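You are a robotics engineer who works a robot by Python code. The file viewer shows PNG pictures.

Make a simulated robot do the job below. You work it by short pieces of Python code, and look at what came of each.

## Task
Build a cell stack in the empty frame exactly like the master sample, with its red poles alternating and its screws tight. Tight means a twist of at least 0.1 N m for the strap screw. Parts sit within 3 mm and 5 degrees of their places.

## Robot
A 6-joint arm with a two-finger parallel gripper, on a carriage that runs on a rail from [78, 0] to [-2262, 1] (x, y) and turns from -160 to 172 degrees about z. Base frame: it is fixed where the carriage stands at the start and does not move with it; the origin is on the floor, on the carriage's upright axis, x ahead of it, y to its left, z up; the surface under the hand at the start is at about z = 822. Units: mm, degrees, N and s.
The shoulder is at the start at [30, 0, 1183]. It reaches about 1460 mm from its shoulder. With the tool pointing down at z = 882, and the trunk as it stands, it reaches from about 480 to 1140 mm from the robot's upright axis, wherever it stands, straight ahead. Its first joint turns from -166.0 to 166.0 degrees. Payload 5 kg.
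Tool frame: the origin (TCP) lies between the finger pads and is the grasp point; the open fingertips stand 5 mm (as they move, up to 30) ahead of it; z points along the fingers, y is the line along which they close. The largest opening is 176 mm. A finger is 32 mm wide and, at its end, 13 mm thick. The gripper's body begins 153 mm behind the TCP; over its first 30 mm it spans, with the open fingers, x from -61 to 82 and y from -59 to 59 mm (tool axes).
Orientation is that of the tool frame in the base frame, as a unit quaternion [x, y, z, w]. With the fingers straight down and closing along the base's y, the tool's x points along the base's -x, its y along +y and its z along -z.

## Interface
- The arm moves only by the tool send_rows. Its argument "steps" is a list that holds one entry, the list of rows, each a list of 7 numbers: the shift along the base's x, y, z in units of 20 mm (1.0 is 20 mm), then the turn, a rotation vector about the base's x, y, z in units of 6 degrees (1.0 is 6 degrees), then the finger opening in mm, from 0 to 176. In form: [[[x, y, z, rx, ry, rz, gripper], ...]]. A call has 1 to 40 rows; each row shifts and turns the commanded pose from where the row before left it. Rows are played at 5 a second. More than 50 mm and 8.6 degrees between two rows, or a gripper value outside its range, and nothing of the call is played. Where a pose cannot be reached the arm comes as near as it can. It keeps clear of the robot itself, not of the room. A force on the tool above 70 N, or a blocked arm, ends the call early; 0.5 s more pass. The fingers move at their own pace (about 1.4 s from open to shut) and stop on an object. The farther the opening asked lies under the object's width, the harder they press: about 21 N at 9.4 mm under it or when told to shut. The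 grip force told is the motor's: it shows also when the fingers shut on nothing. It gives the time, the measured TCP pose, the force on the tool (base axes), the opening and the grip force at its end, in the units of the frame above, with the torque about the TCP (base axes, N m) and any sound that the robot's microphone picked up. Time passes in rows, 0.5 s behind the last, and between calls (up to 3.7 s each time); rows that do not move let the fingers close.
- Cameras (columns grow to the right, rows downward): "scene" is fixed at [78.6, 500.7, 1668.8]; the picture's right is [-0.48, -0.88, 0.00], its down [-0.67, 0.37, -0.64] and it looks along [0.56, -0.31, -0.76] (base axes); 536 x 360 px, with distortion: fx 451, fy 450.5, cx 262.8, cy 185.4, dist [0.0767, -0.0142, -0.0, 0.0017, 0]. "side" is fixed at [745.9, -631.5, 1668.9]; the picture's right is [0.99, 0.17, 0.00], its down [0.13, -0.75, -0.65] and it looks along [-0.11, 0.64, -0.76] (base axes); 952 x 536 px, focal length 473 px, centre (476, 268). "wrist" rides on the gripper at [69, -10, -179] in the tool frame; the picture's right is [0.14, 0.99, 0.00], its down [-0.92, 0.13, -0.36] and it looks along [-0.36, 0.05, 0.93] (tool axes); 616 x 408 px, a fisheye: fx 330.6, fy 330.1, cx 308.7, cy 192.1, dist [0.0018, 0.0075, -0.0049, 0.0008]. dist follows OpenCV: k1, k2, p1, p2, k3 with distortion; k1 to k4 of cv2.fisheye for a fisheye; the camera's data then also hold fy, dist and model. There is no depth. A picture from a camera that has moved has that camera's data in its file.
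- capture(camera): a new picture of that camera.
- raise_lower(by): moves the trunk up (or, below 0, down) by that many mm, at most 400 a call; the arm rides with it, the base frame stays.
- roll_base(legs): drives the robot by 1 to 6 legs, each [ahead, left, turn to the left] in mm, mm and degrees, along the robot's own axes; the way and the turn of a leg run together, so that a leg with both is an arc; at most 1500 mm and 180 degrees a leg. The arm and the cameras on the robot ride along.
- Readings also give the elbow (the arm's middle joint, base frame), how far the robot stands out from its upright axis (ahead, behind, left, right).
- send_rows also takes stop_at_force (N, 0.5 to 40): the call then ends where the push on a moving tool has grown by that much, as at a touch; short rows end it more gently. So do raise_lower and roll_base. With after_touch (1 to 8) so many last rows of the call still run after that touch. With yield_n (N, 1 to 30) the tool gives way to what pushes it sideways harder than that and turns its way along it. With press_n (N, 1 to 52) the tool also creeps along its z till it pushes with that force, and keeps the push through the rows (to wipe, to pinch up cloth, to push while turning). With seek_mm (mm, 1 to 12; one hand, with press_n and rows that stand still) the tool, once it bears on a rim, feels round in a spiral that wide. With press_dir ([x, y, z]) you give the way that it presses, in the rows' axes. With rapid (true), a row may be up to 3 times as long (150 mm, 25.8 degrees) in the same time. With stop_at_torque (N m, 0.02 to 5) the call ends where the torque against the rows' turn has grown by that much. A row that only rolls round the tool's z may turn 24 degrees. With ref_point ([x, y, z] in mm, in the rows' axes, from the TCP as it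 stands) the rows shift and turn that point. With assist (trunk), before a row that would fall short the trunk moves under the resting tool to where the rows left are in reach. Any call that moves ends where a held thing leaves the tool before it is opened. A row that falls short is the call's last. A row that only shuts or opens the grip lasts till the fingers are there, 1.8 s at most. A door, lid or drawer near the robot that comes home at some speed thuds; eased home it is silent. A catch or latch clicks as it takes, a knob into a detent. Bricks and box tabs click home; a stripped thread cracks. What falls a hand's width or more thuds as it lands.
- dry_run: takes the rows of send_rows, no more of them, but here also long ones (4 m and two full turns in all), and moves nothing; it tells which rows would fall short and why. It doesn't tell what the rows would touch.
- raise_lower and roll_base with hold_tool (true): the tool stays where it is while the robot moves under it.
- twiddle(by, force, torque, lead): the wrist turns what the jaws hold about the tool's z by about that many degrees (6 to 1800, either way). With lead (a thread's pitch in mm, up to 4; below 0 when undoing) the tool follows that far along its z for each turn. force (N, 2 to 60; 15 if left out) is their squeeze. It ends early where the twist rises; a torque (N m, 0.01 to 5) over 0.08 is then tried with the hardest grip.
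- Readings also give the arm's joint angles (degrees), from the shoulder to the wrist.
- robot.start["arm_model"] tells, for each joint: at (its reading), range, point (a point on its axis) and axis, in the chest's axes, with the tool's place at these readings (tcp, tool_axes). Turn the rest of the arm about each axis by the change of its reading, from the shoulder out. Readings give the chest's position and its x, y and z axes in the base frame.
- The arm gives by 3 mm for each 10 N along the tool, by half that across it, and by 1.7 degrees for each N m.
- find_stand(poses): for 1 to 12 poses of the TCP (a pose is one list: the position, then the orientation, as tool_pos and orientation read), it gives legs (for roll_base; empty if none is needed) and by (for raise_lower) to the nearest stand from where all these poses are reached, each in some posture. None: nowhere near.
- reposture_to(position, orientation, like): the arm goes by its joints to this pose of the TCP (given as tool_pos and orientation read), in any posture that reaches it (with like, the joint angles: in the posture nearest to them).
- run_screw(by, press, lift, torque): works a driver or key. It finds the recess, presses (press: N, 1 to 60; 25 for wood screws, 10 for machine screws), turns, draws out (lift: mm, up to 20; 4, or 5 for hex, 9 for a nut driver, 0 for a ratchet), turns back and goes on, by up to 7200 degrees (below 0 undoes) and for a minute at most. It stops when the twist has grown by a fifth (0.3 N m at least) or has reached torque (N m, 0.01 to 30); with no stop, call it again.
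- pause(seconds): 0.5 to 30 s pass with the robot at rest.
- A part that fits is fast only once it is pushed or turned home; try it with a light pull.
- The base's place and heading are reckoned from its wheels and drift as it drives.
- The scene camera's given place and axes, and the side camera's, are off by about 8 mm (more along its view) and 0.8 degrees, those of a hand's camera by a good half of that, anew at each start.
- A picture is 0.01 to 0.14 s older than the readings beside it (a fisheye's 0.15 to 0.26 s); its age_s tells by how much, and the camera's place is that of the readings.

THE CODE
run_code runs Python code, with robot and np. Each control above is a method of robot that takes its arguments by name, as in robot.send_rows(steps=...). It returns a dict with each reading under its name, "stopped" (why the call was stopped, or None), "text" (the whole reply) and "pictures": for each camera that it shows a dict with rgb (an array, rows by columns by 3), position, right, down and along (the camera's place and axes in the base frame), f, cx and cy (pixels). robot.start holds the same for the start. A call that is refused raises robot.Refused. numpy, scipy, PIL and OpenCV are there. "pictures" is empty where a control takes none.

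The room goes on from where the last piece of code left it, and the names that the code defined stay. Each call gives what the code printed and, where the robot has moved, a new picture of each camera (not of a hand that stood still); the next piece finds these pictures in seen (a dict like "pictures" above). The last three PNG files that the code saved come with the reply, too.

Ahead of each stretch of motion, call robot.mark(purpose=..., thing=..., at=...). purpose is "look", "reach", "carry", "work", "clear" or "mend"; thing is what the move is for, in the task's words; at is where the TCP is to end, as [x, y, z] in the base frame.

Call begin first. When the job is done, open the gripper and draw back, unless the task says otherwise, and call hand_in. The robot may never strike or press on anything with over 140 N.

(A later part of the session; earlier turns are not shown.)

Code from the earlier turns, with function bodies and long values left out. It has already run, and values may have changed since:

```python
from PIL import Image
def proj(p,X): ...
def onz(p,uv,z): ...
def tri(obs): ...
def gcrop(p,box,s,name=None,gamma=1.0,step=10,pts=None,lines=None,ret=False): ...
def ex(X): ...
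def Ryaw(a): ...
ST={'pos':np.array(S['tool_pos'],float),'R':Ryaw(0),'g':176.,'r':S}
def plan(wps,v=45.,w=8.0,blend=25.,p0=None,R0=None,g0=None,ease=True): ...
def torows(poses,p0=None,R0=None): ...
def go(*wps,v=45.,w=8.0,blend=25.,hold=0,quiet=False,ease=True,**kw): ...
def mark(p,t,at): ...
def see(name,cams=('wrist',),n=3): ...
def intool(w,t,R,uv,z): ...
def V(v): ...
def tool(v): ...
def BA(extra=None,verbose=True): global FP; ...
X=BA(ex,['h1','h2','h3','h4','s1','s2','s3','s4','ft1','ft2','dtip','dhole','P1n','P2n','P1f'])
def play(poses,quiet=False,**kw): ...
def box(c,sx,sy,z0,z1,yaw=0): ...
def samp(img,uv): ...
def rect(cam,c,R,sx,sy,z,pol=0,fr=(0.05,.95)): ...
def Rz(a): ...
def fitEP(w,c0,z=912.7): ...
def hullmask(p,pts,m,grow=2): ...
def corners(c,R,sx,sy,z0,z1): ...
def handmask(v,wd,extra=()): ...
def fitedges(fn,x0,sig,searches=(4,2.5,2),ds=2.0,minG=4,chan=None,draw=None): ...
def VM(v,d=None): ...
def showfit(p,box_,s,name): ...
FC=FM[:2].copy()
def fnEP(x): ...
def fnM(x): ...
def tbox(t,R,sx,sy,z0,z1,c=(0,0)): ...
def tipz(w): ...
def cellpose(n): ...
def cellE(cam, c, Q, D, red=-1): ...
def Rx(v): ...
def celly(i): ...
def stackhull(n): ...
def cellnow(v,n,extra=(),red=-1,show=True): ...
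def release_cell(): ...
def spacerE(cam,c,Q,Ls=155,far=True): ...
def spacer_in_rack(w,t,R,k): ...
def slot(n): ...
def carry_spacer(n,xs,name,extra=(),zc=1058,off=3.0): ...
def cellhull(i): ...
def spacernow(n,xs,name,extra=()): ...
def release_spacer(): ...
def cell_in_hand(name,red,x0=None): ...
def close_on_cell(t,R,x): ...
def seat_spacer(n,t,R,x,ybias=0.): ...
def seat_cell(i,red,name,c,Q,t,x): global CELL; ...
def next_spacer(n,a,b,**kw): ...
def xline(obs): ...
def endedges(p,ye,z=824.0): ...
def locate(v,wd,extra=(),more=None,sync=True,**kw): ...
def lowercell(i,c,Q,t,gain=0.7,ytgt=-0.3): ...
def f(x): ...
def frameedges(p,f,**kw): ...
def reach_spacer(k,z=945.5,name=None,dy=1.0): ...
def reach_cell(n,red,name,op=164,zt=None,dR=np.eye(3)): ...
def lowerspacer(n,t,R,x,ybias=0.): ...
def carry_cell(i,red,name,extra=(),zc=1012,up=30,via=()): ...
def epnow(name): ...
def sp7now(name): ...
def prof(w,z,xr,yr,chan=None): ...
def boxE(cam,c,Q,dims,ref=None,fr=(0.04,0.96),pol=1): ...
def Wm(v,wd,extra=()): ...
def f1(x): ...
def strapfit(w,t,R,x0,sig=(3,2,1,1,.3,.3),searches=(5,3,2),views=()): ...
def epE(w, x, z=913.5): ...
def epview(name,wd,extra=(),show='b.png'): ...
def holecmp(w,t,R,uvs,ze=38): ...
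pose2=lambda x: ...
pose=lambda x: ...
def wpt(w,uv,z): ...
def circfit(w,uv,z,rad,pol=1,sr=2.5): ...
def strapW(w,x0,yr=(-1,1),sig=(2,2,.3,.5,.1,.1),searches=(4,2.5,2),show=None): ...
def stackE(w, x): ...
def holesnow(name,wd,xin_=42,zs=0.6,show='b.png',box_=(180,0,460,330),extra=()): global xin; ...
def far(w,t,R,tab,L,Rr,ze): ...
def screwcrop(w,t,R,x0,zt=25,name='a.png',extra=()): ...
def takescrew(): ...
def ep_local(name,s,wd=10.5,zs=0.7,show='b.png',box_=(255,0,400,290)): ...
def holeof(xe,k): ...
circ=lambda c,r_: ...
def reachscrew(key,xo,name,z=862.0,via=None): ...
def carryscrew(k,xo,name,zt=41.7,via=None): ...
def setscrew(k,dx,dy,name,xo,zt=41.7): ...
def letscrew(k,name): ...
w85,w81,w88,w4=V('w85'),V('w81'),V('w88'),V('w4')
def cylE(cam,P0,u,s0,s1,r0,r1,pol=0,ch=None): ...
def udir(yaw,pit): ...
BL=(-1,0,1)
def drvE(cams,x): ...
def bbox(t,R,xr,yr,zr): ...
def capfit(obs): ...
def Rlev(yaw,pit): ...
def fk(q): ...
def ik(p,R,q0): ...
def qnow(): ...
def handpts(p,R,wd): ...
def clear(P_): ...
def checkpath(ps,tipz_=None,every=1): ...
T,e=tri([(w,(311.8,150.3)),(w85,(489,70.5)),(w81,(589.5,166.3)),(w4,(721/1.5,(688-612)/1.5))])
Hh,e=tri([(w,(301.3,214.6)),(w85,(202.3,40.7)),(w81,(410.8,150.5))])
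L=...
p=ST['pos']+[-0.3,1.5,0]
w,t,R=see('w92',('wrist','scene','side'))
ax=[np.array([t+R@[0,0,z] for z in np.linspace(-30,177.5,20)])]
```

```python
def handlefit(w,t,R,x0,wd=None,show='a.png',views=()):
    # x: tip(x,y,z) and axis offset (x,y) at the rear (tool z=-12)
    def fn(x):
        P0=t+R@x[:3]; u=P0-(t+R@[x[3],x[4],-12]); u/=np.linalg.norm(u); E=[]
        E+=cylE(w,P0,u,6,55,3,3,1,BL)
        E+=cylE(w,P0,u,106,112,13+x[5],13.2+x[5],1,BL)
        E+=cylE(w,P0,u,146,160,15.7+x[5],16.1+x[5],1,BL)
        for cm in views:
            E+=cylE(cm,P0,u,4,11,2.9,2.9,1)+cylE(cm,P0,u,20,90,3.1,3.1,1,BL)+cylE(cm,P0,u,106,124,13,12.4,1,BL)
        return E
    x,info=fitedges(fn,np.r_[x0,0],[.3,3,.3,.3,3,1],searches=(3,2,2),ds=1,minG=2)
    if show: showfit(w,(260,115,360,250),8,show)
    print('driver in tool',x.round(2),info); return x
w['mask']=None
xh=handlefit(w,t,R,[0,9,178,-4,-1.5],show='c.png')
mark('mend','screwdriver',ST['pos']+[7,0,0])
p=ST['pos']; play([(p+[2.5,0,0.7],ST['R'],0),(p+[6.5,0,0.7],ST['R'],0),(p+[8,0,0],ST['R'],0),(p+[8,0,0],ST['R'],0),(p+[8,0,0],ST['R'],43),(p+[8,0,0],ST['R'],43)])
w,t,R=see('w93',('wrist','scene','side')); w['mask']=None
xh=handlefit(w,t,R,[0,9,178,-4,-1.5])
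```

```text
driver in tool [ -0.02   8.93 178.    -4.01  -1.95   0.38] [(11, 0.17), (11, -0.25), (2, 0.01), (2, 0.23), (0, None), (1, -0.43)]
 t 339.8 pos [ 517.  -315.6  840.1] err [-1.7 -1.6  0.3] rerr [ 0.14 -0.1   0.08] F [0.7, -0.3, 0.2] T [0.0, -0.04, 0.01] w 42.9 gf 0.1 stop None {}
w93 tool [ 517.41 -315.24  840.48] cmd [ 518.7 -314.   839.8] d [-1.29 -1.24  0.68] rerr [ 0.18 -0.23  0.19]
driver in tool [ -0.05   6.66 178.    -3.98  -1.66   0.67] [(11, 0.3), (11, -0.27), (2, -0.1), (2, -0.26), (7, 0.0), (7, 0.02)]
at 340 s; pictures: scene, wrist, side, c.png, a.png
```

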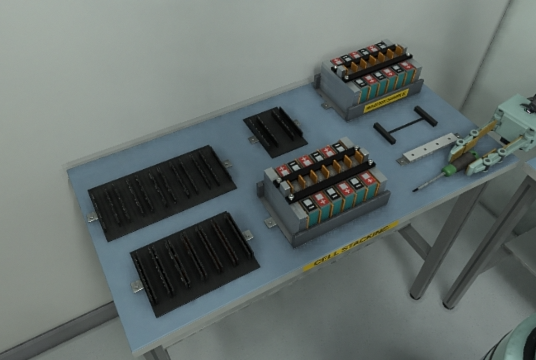

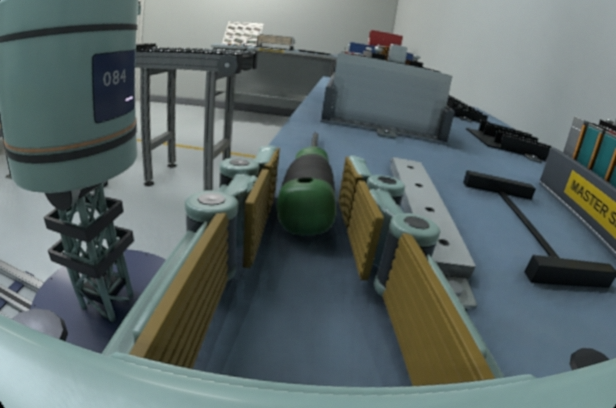

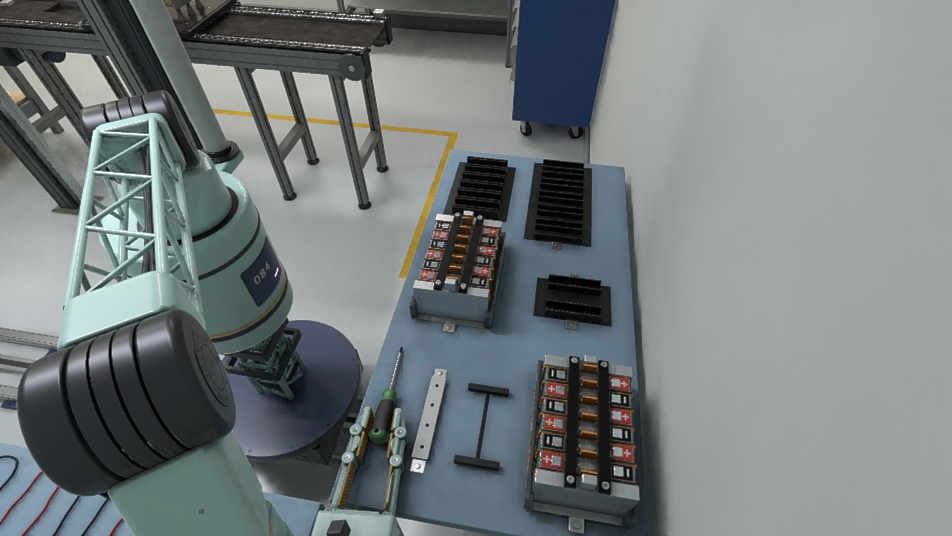

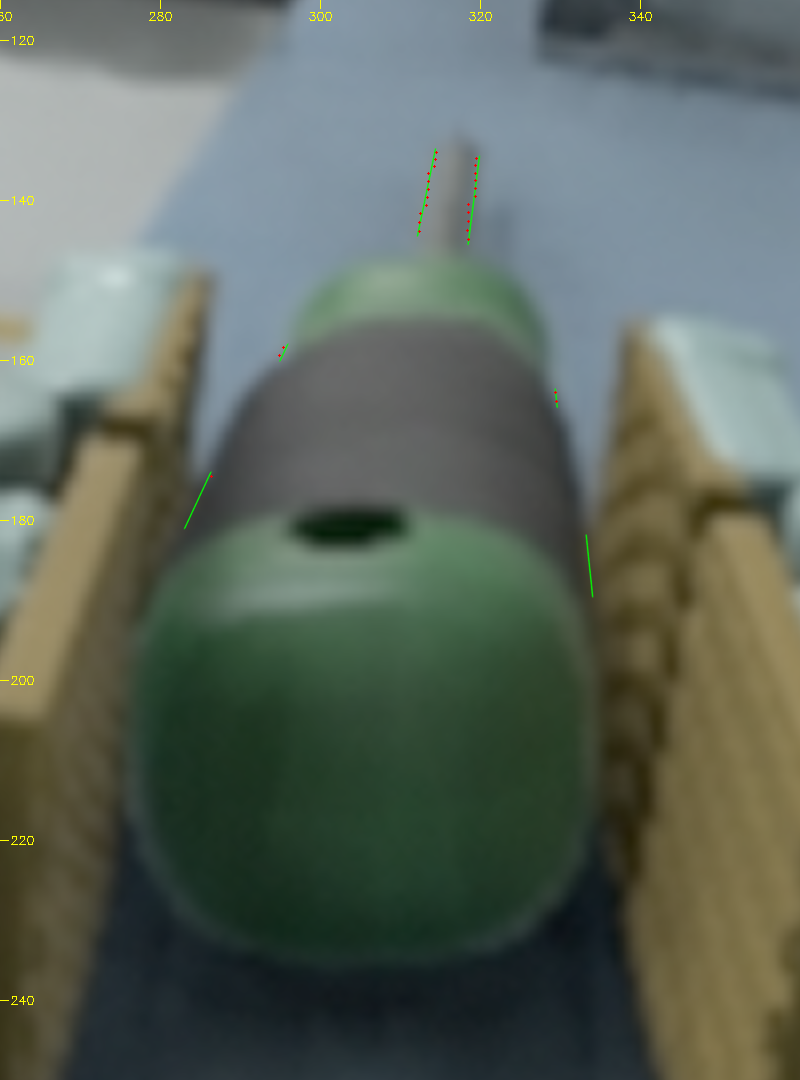

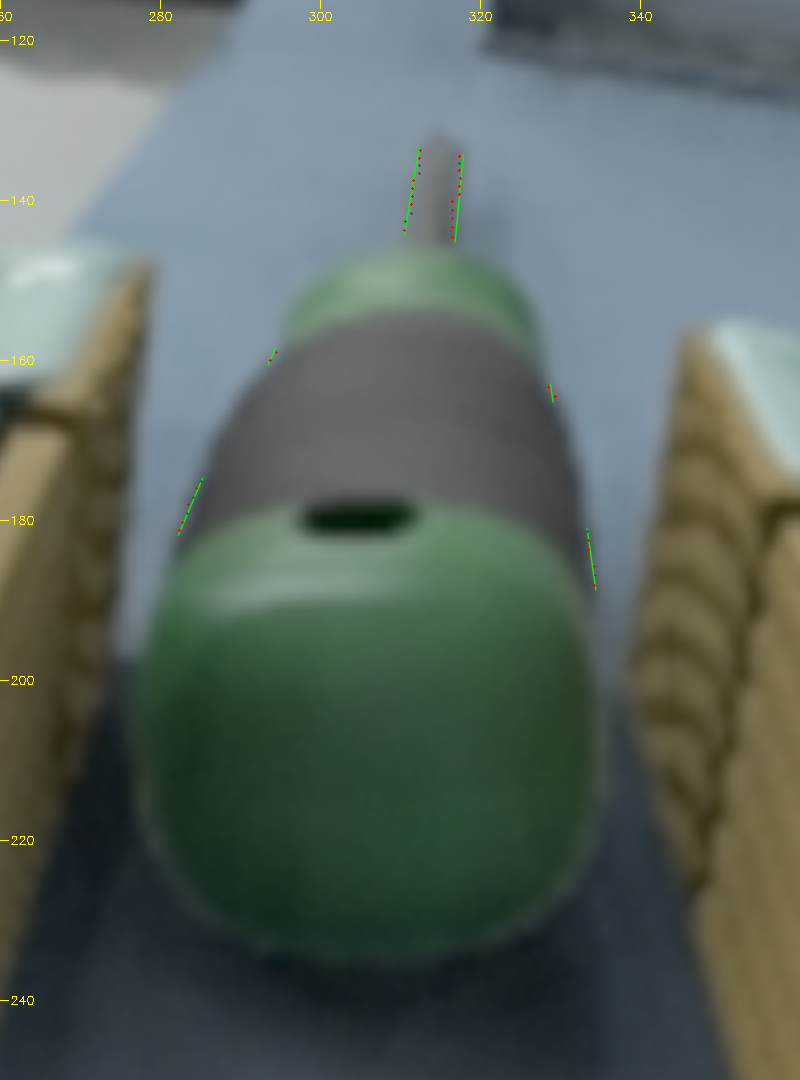

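```python
p=ST['pos']+[-1.8,0.3,0]; Rn=Rz(-2.55)@ST['R']
play([(ST['pos']+[-1,0.2,0],Rz(-1.4)@ST['R'],43)]+[(p,Rn,43)]*4)
w,t,R=see('w94',('wrist','scene','side')); w['mask']=None
xh=handlefit(w,t,R,[0,0,178,-4,0]); print(np.round(clear(handpts(t,R,43))))
```

```text
t 340.9 pos [ 514.5 -316.7  839.8] err [-2.4 -3.   0. ] rerr [ 0.2  -0.13  0.4 ] F [0.2, 0.4, 0.3] T [0.02, 0.01, -0.01] w 42.9 gf 0.0 stop None {}
w94 tool [ 518.52 -315.16  839.18] cmd [ 516.9 -313.7  839.8] d [ 1.62 -1.46 -0.62] rerr [ 0.24 -0.13  0.24]
driver in tool [ -0.04   1.1  178.    -4.01   0.76   0.74] [(11, 0.64), (11, -0.34), (2, -0.21), (2, 0.35), (7, 0.05), (7, -0.04)]
[  0.  17. 225.   9.]
at 341 s; pictures: scene, wrist, side, a.png
```

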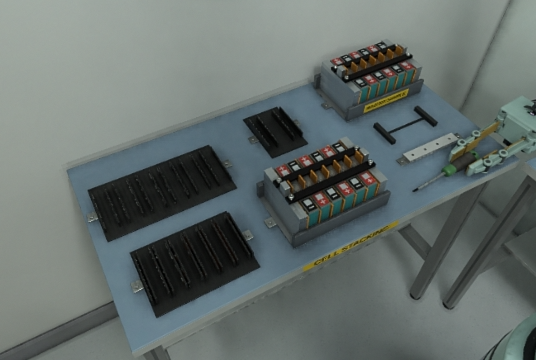

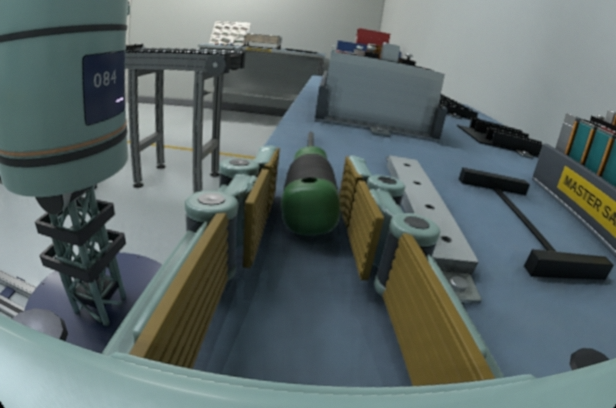

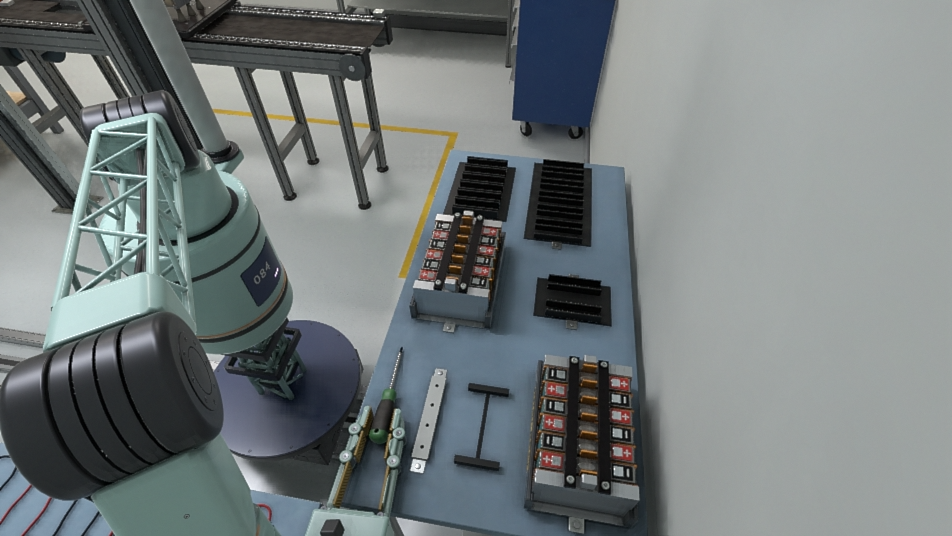

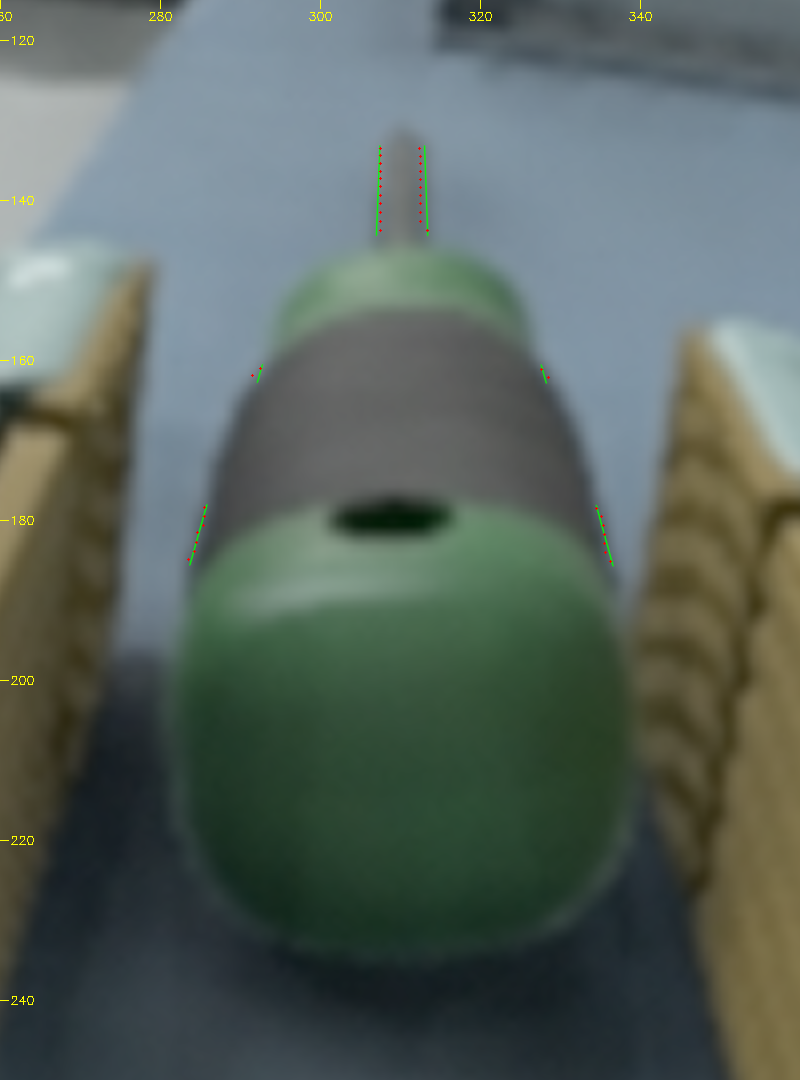

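```python
p=ST['pos']+[0.9,0,0]
play([(p,ST['R'],43),(p,ST['R'],39),(p,ST['R'],39)])
w,t,R=see('w95'); w['mask']=None
xh=handlefit(w,t,R,[0,0,178,-4,0],show=None)
if abs(xh[4])<0.6:
    play([(ST['pos'],ST['R'],g_) for g_ in (35,31,0,0)])
    w,t,R=see('w96',('wrist','scene','side')); w['mask']=None
    xh=handlefit(w,t,R,[0,0,178,-4,0])
```

```text
t 341.6 pos [ 517.  -314.4  839.4] err [-0.8 -0.7 -0.4] rerr [ 0.15 -0.08  0.34] F [-0.2, -0.3, 0.1] T [-0.02, 0.03, -0.01] w 38.5 gf 0.0 stop None {}
w95 tool [ 517.66 -315.47  839.14] cmd [ 517.8 -313.7  839.8] d [-0.14 -1.77 -0.66] rerr [ 0.16 -0.22  0.41]
driver in tool [ -0.03  -0.4  178.    -4.02  -0.75   0.59] [(11, 0.24), (11, -0.54), (2, -0.22), (2, 0.23), (7, 0.0), (7, -0.05)]
at 342 s; pictures: scene, wrist, side
```

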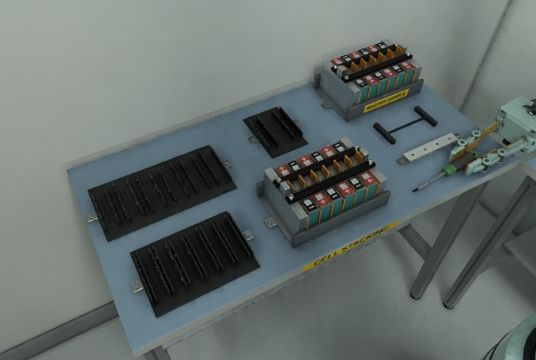

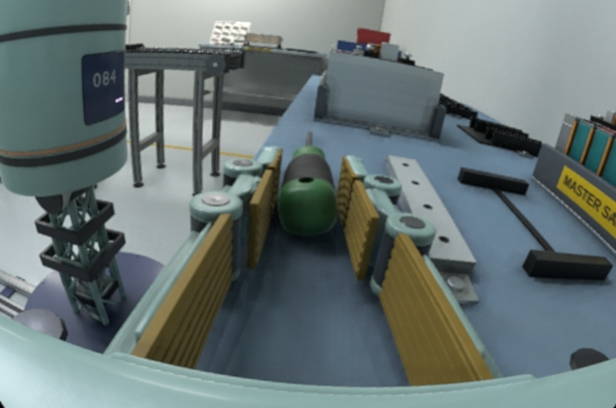

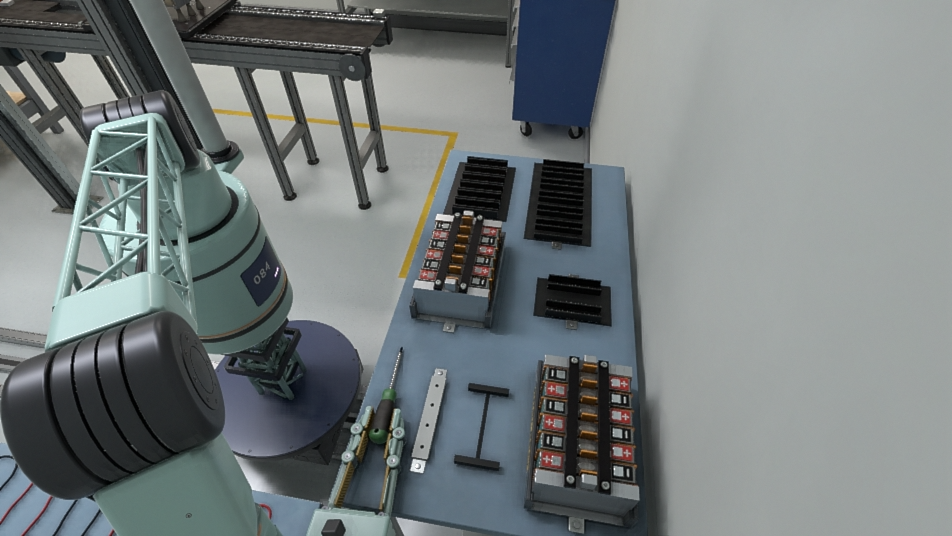

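```python
p=ST['pos']+[-0.5,0,0]
play([(p,ST['R'],g_) for g_ in (38.5,35,31,0,0)])
w,t,R=see('w96',('wrist','scene','side')); w['mask']=None
xh=handlefit(w,t,R,[0,0,178,-4,0])
```

```text
t 342.7 pos [ 516.1 -315.2  839.3] err [-1.2 -1.5 -0.5] rerr [ 0.2  -0.13  0.4 ] F [-0.6, -0.3, 0.5] T [0.01, 0.01, 0.01] w 33.3 gf 20.1 stop None {}
w96 tool [ 517.94 -315.44  838.52] cmd [ 517.3 -313.7  839.8] d [ 0.64 -1.74 -1.28] rerr [ 0.25 -0.1   0.32]
driver in tool [ -0.01   0.47 178.    -3.99  -0.36   0.91] [(11, 0.06), (11, -0.09), (2, -0.13), (2, 0.18), (0, None), (0, None)]
at 343 s; pictures: scene, wrist, side, a.png
```

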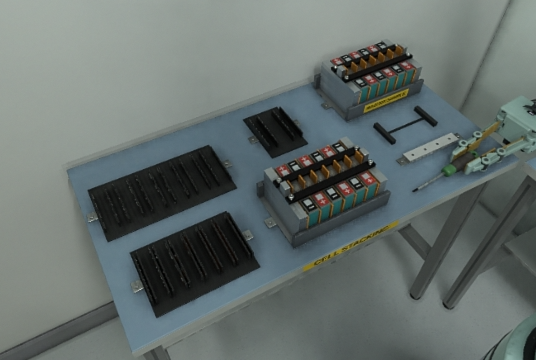

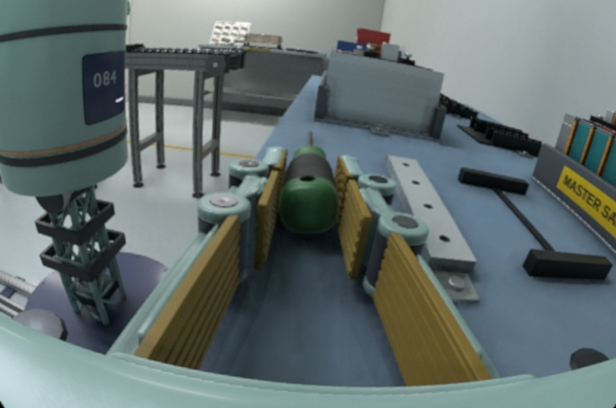

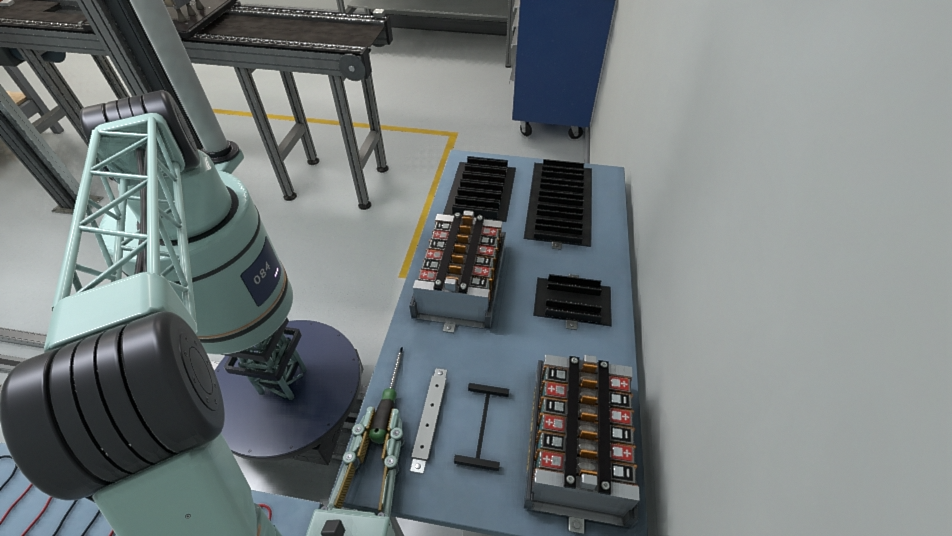

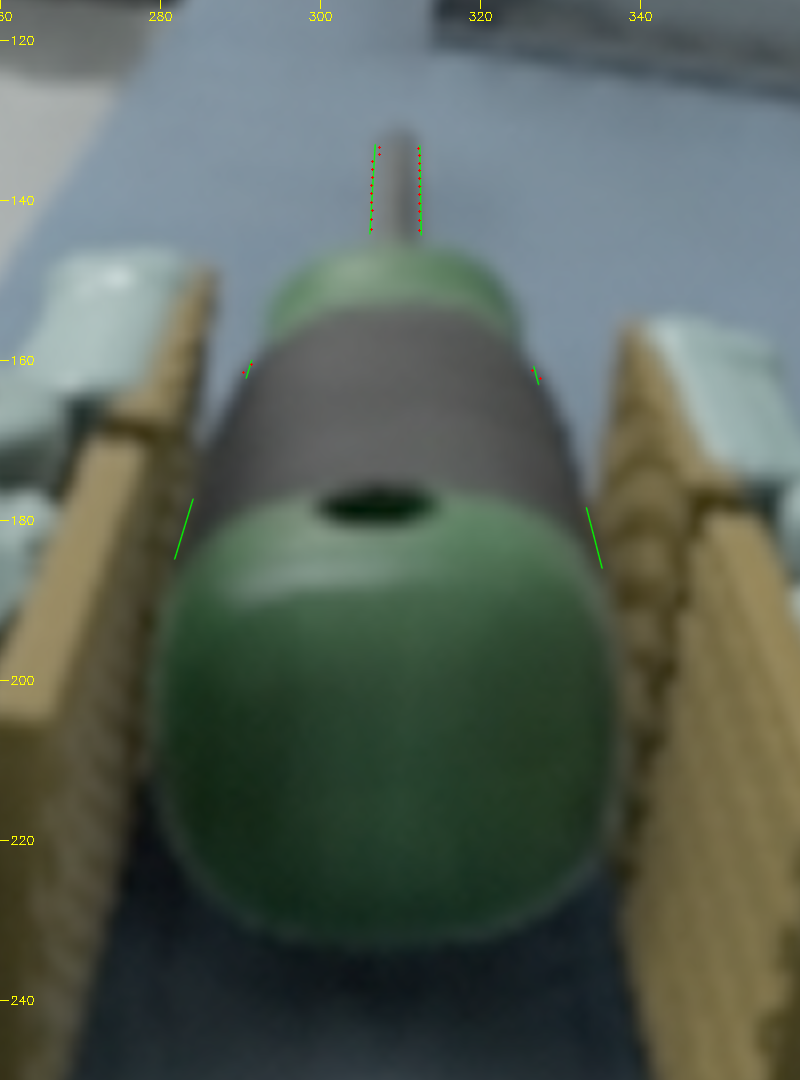

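```python
GRASP=dict(cmd=ST['pos'].copy(),R=ST['R'].copy(),read=np.array(ST['r']['tool_pos']),t=t.copy(),Rm=R.copy())
SC={'fl':np.array([FC[0]-26.2,FC[1]-103.7]),'fr':np.array([FC[0]+25.8,FC[1]-103.7]),'nl':np.array([FC[0]-25.9,FC[1]+103.2]),'nr':np.array([FC[0]+26.1,FC[1]+103.2])}
L=[circ(np.r_[SC[k],z_],5.5) for k in ('fl','fr') for z_ in (926.5,931)]+box(FC+[0,-103.5],156,20,823.5,913)[:1]+box(FC+[0,-103.5],22,14,913,937)
Image.fromarray(np.vstack([gcrop(w,(355,35,435,80),18,None,0.6,step=10,ret=True),gcrop(w,(355,35,435,80),18,None,0.6,step=10,ret=True,lines=L)])).save('a.png')
TIP=np.array([-0.3,0.4,178.0])
def bytip(tp,Rr): return np.array(tp,float)-Rr@TIP
RV=Ryaw(-87); p=ST['pos']; s=SC['fl']
wps=[(p+[0,0,32],None,None,14),(bytip([525,-125,905],Rlev(3,28)),Rlev(3,28)),(bytip([558,-58,962],Rlev(3,72)),Rlev(3,72)),(bytip([s[0],s[1],952],RV),RV),(bytip([s[0],s[1],938.5],RV),RV,None,6)]
ps=plan(wps,42,7.5,20); checkpath(ps,178,2); print(robot.dry_run(steps=[torows(ps)])['text'])
```

```text
0 [ 517. -314.  847.] q [ 52.  75.  88.  35. 100.  10.] dq 1 hand [  7.  15. 224.  16.] body [22. 15.] wrist [152. -25.]  drv [ 13. 205.  81.  70.]
2 [ 518. -312.  876.] q [52. 72. 90. 35. 99. 10.] dq 2 hand [ 26.  21. 222.  31.] body [26. 21.] wrist [163.   7.]  drv [ 39. 210.  79.  79.]
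4 [ 527. -293.  947.] q [50. 59. 99. 35. 88. 13.] dq 6 hand [100. 120. 201.  89.] body [120. 120.] wrist [227. 155.]  drv [ 67. 243.  70.  93.]
6 [ 536. -260. 1007.] q [ 46.  47. 108.  34.  77.  17.] dq 6 hand [156. 218. 180. 144.] body [220. 218.] wrist [316. 286.]  drv [ 89. 289.  56. 111.]
8 [ 545. -206. 1053.] q [ 39.  35. 116.  33.  65.  24.] dq 6 hand [199. 312. 155. 187.] body [305. 314.] wrist [406. 393.]  drv [101. 345.  30. 131.]
10 [ 554. -151. 1099.] q [ 30.  25. 121.  29.  54.  36.] dq 7 hand [244. 378. 156. 233.] body [385. 416.] wrist [499. 496.]  drv [122. 400.  12. 155.]
12 [ 562.  -96. 1131.] q [ 18.  17. 124.  18.  46.  55.] dq 11 hand [278. 436. 166. 274.] body [445. 508.] wrist [565. 593.]  drv [138. 429.  20. 175.]
14 [ 567.  -39. 1128.] q [  4.  15. 127.   0.  39.  83.] dq 15 hand [278. 476. 160. 291.] body [461. 573.] wrist [586. 666.]  drv [130. 441.  12. 178.]
16 [ 567.  -38. 1118.] q [  4.  15. 127.   0.  37.  83.] dq 1 hand [268. 472. 150. 282.] body [451. 566.] wrist [576. 658.]  drv [120. 440.   2. 173.]
17 [ 567.  -38. 1116.] q [  4.  16. 127.   0.  37.  83.] dq 0 hand [266. 471. 148. 280.] body [450. 565.] wrist [574. 657.]  drv [118. 440.   0. 172.]
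elbow [ 247.  -15. 1797.] wrist [ 567.  -38. 1450.]
every row is in reach
at 343 s; pictures: scene, wrist, side, a.png
```

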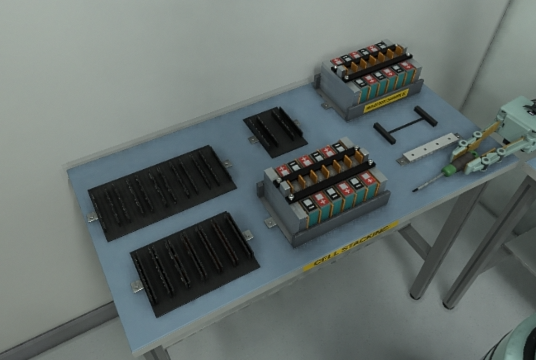

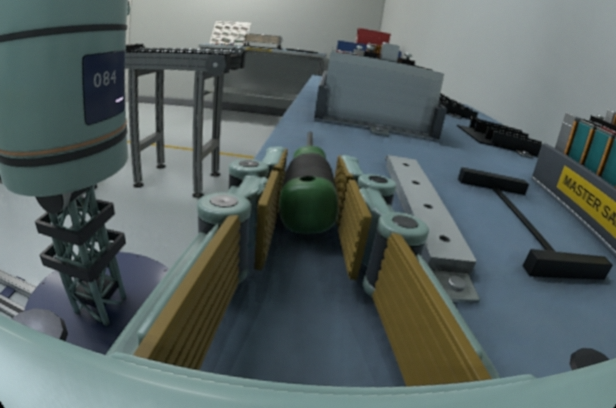

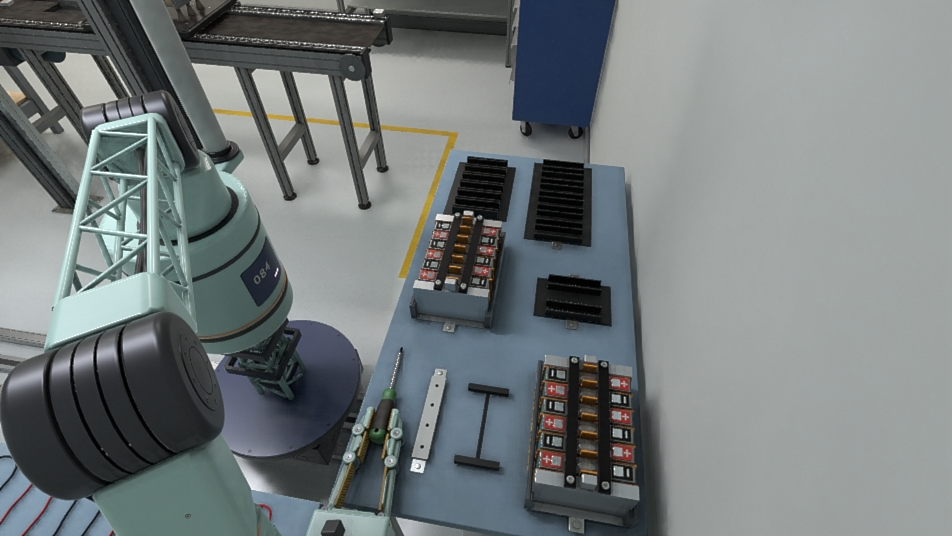

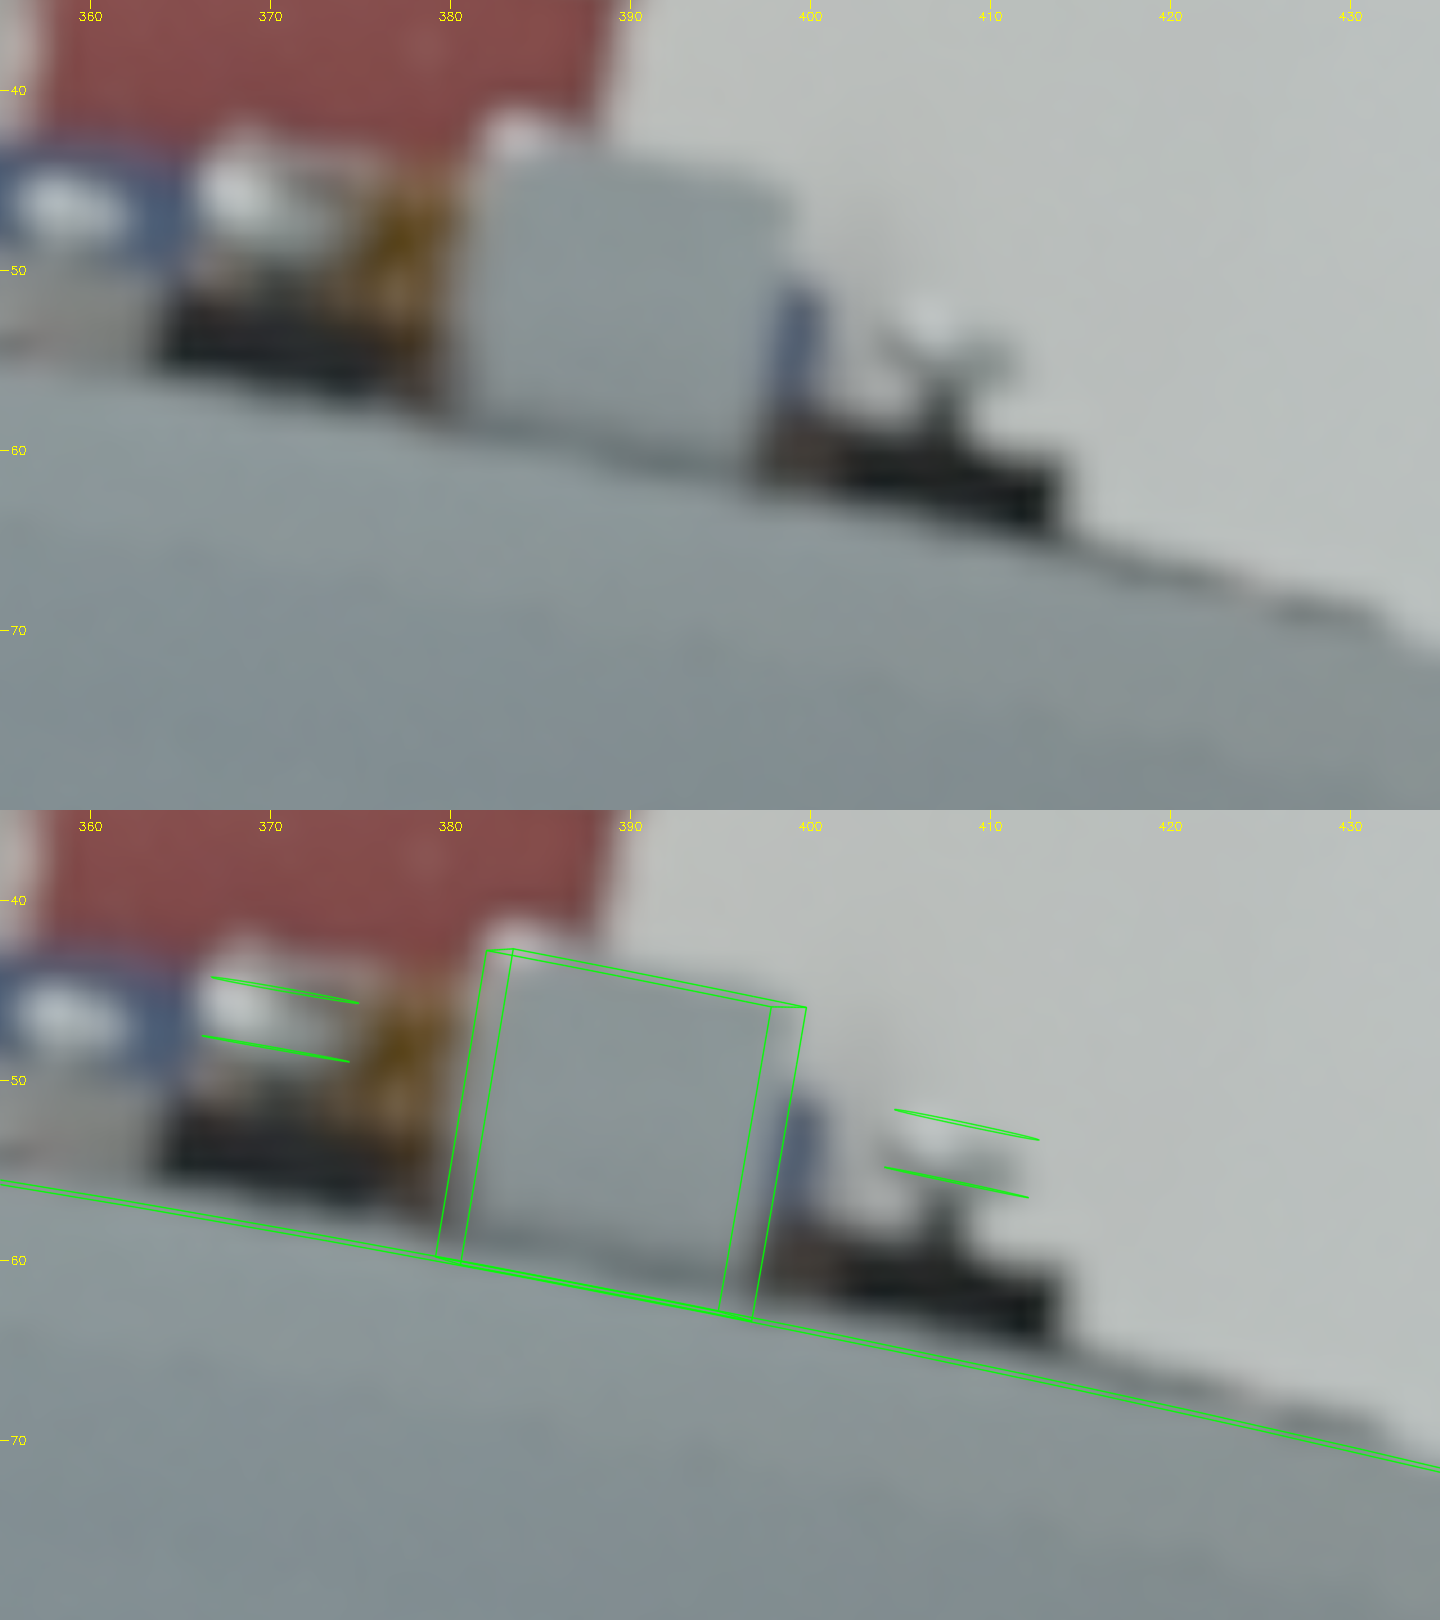

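```python
RV=Ryaw(0); p=ST['pos']; s=SC['fl']
Ra=Rlev(3,26)@Rz(-12); Rb=Rlev(3,70)@Rz(-60)
wps=[(p+[0,0,32],None,None,14),(bytip([525,-130,905],Ra),Ra),(bytip([556,-72,965],Rb),Rb),(bytip([s[0],s[1],954],RV),RV),(bytip([s[0],s[1],938],RV),RV,None,6)]
ps=plan(wps,42,8,20); checkpath(ps,178,2); d=robot.dry_run(steps=[torows(ps)]); print(d['text'])
assert 'every row' in d['text']
mark('carry','screwdriver',wps[-1][0])
play(ps+[ps[-1]]*3)
w,t,R=see('w97',('wrist','scene','side')); print(ST['r']['joint angles'],ST['r']['chest position'])
def tipview(name,k,zh=930.3,w_=None):
    w=V(name); t,R=tool(name); q=proj(w,t+R@TIP); bx=(int(q[0])-30,int(q[1])-30,int(q[0])+30,int(q[1])+30)
    tp=t+R@TIP; L=[circ(np.r_[SC[k],zh-2],5.5),np.array([tp,t+R@[-1,0.2,120]]),circ(t+R@(TIP-[0,0,4.5]),2.9)]
    Image.fromarray(np.hstack([gcrop(w,bx,13,None,0.55,ret=True,step=5),gcrop(w,bx,13,None,0.55,ret=True,step=5,lines=L)])).save('a.png')
    ims=[]
    for cn in ('side','scene'):
        cm=V(cn+name[1:]); q=proj(cm,tp); bx=(int(q[0])-18,int(q[1])-22,int(q[0])+18,int(q[1])+14)
        ims+=[gcrop(cm,bx,13,None,0.6,ret=True,step=5),gcrop(cm,bx,13,None,0.6,ret=True,step=5,lines=L[:2])]
    Image.fromarray(np.hstack(ims)).save('b.png'); print('tip',tp.round(2),'screw',SC[k])
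tipview('w97','fl')
```

```text
0 [ 517. -314.  847.] q [ 52.  75.  88.  35. 100.  10.] dq 1 hand [  8.  15. 224.  16.] body [22. 15.] wrist [152. -24.]  drv [ 13. 205.  81.  70.]
2 [ 518. -312.  878.] q [52. 72. 90. 35. 99. 10.] dq 2 hand [ 28.  24. 222.  33.] body [28. 24.] wrist [164.  12.]  drv [ 40. 210.  79.  79.]
4 [ 528. -297.  949.] q [50. 59. 99. 34. 89.  5.] dq 6 hand [ 96. 123. 204.  97.] body [120. 123.] wrist [230. 156.]  drv [ 70. 240.  74.  94.]
6 [ 536. -270. 1002.] q [ 46.  49. 105.  33.  80.  -0.] dq 4 hand [141. 205. 185. 147.] body [204. 205.] wrist [305. 270.]  drv [ 89. 279.  63. 112.]
8 [ 542. -233. 1037.] q [ 41.  41. 110.  30.  73.  -6.] dq 4 hand [171. 264. 165. 176.] body [269. 275.] wrist [371. 357.]  drv [ 99. 319.  45. 128.]
10 [ 549. -195. 1073.] q [ 35.  32. 114.  28.  65. -10.] dq 4 hand [205. 311. 157. 202.] body [334. 350.] wrist [445. 436.]  drv [112. 359.  32. 141.]
12 [ 555. -157. 1109.] q [ 29.  24. 119.  25.  56. -13.] dq 4 hand [242. 358. 166. 234.] body [394. 427.] wrist [514. 513.]  drv [130. 396.  25. 156.]
14 [ 560. -117. 1132.] q [ 21.  18. 122.  20.  49. -14.] dq 4 hand [269. 402. 173. 259.] body [438. 494.] wrist [561. 578.]  drv [142. 417.  26. 169.]
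16 [ 564.  -74. 1132.] q [ 12.  16. 125.  10.  43. -10.] dq 5 hand [276. 436. 165. 270.] body [454. 543.] wrist [580. 627.]  drv [136. 430.  18. 175.]
18 [ 567.  -40. 1129.] q [  4.  15. 126.   0.  39.  -4.] dq 4 hand [279. 460. 161. 280.] body [462. 573.] wrist [587. 667.]  drv [131. 441.  13. 179.]
20 [ 567.  -39. 1118.] q [  4.  15. 127.   0.  37.  -4.] dq 1 hand [268. 454. 150. 270.] body [451. 565.] wrist [576. 658.]  drv [120. 439.   2. 172.]
21 [ 567.  -39. 1116.] q [  4.  16. 127.   0.  37.  -4.] dq 0 hand [266. 453. 148. 268.] body [449. 564.] wrist [574. 656.]  drv [118. 439.   0. 171.]
elbow [ 248.  -16. 1797.] wrist [ 567.  -39. 1449.]
every row is in reach
 t 347.9 pos [ 566.5  -40.5 1117. ] err [-0.4 -1.7  1. ] rerr [-0.11  0.23 -0.23] F [0.5, -0.1, 0.2] T [0.01, 0.01, -0.02] w 33.3 gf 19.7 stop None {}
w97 tool [ 567.32  -40.65 1116.49] cmd [ 566.9   -38.76 1116.  ] d [ 0.41 -1.88  0.49] rerr [-0.22  0.23 -0.13]
[4.2, 15.6, 0.0, 127.1, -0.3, 37.5, -3.8] [-0.3, -0.9, 1183.4]
tip [566.91 -40.94 938.49] screw [567.20160383 -38.36184345]
at 348 s; pictures: scene, wrist, side, a.png, b.png
```

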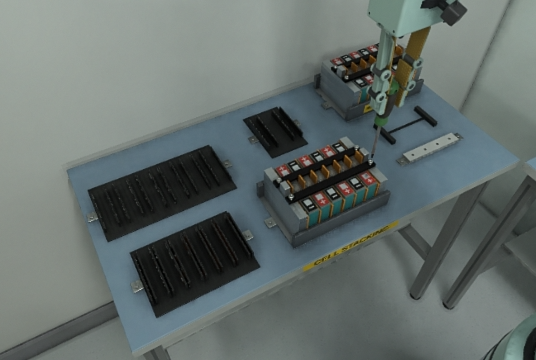

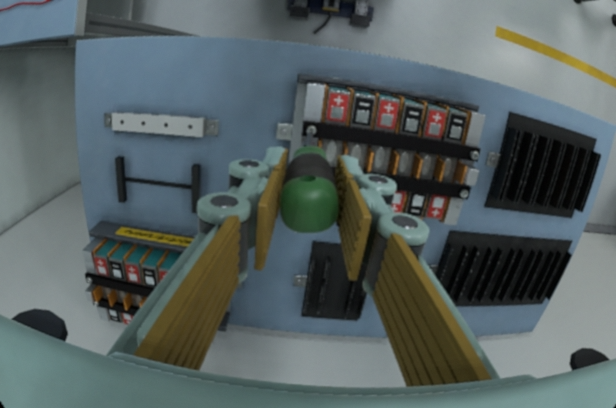

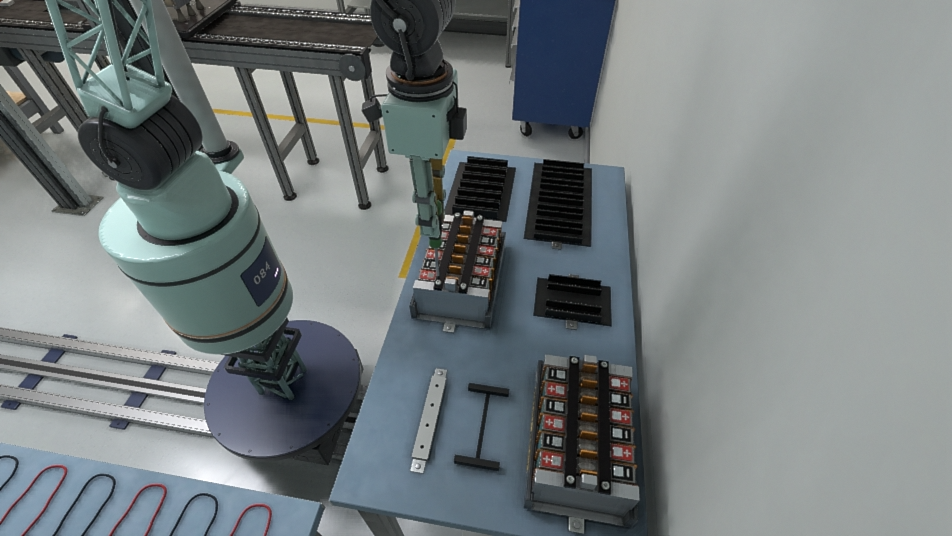

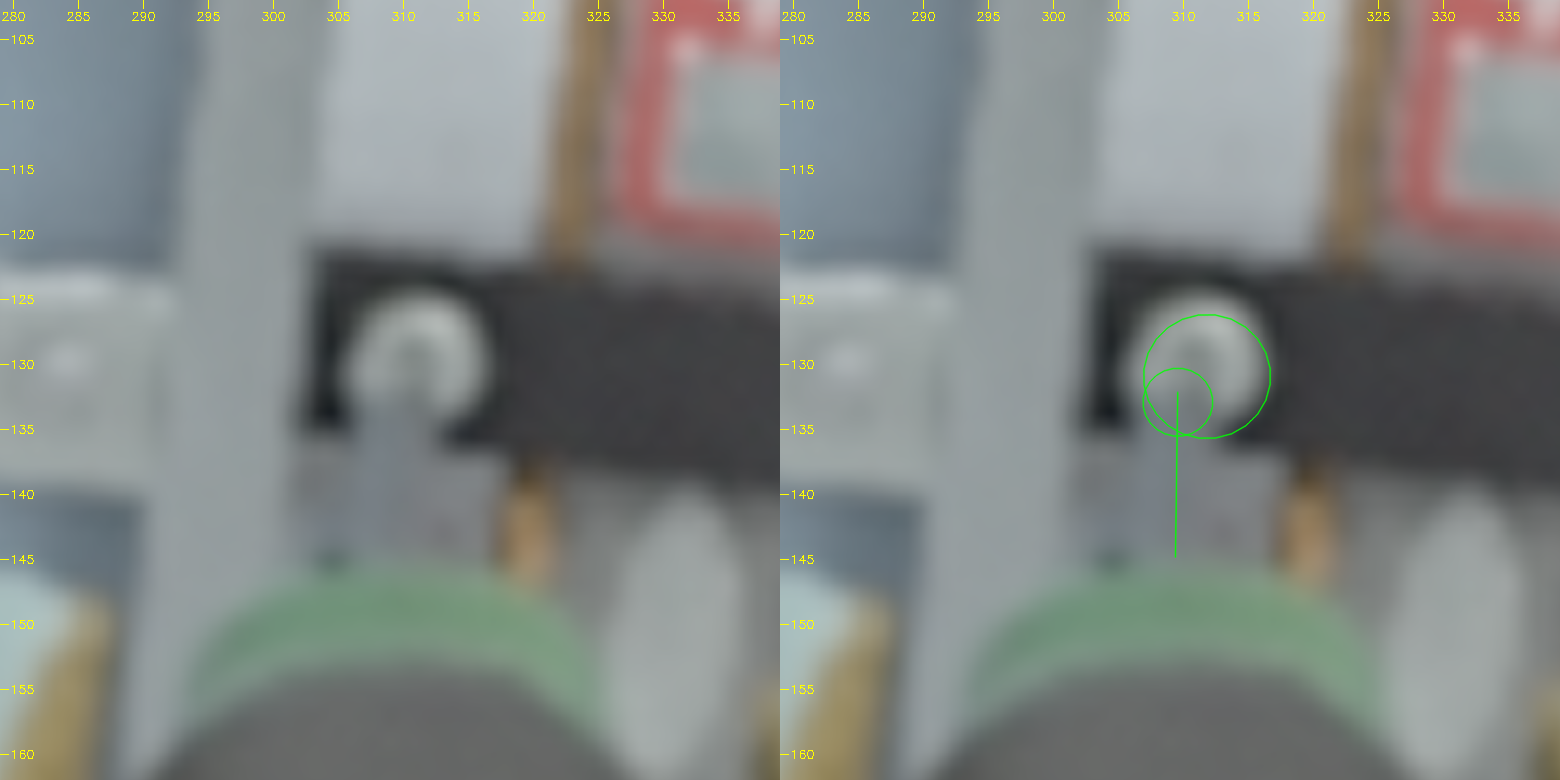

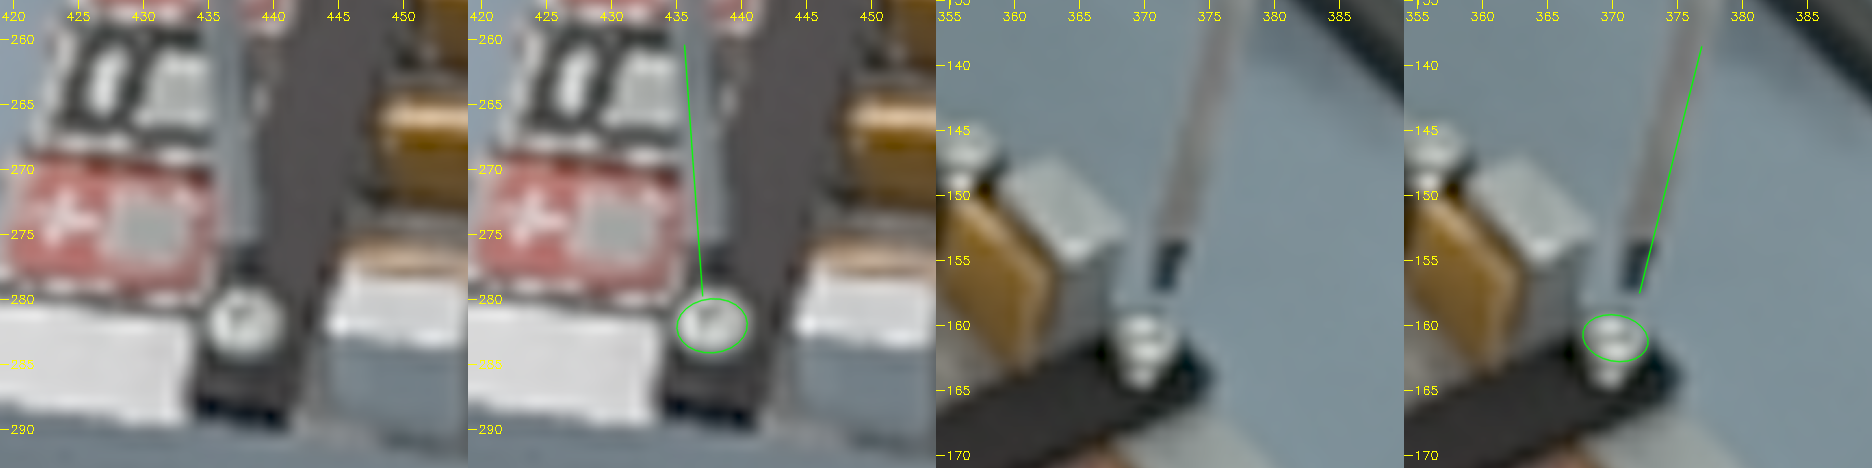

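```python
def headoff(name,k,uv=None,zh=928.3):
    w=V(name); t,R=tool(name); w['mask']=None
    if uv is None: uv=proj(w,np.r_[SC[k],zh])
    m=np.zeros(w['rgb'].shape[:2],np.uint8); hullmask(w,[t+R@[a_,b_+0.4,z_] for a_ in(-3.5,3.0) for b_ in(-3.8,3.8) for z_ in(120,176)],m); w['mask']=m
    x=circfit(w,uv,zh,5.8,pol=-1,sr=3); tp=t+R@TIP; d=np.r_[x[:2],zh+2]-tp
    print('head',x.round(2),'px',proj(w,np.r_[x[:2],zh]).round(1),'head-tip',d.round(2)); return d
d=headoff('w97','fl',(311.0,129.8)); print((onz(w,(311.0,129.8),928.3)-(t+R@TIP)).round(2))
p=ST['pos']+[d[0],d[1],d[2]+5.5]
play([((ST['pos']+p)/2,ST['R'],0)]+[(p,ST['R'],0)]*4)
w,t,R=see('w98',('wrist','scene','side')); d=headoff('w98','fl'); tipview('w98','fl')
```

```text
head [566.34 -39.26   5.76] px [311.1 130.1] head-tip [-0.57  1.67 -8.19]
[ -0.9    1.5  -10.19]
 t 349.0 pos [ 565.6  -38.7 1112.7] err [-0.7 -1.6 -0.6] rerr [-0.11  0.23 -0.23] F [0.2, 0.0, -0.8] T [-0.01, 0.04, 0.0] w 33.3 gf 20.5 stop None {}
w98 tool [ 567.44  -38.87 1113.42] cmd [ 566.33  -37.09 1113.31] d [ 1.11 -1.78  0.11] rerr [-0.24  0.28 -0.17]
head [567.2  -38.36   5.8 ] px [310.3 131.3] head-tip [ 0.34  0.87 -5.12]
tip [566.86 -39.23 935.42] screw [567.20160383 -38.36184345]
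at 349 s; pictures: scene, wrist, side, a.png, b.png
```

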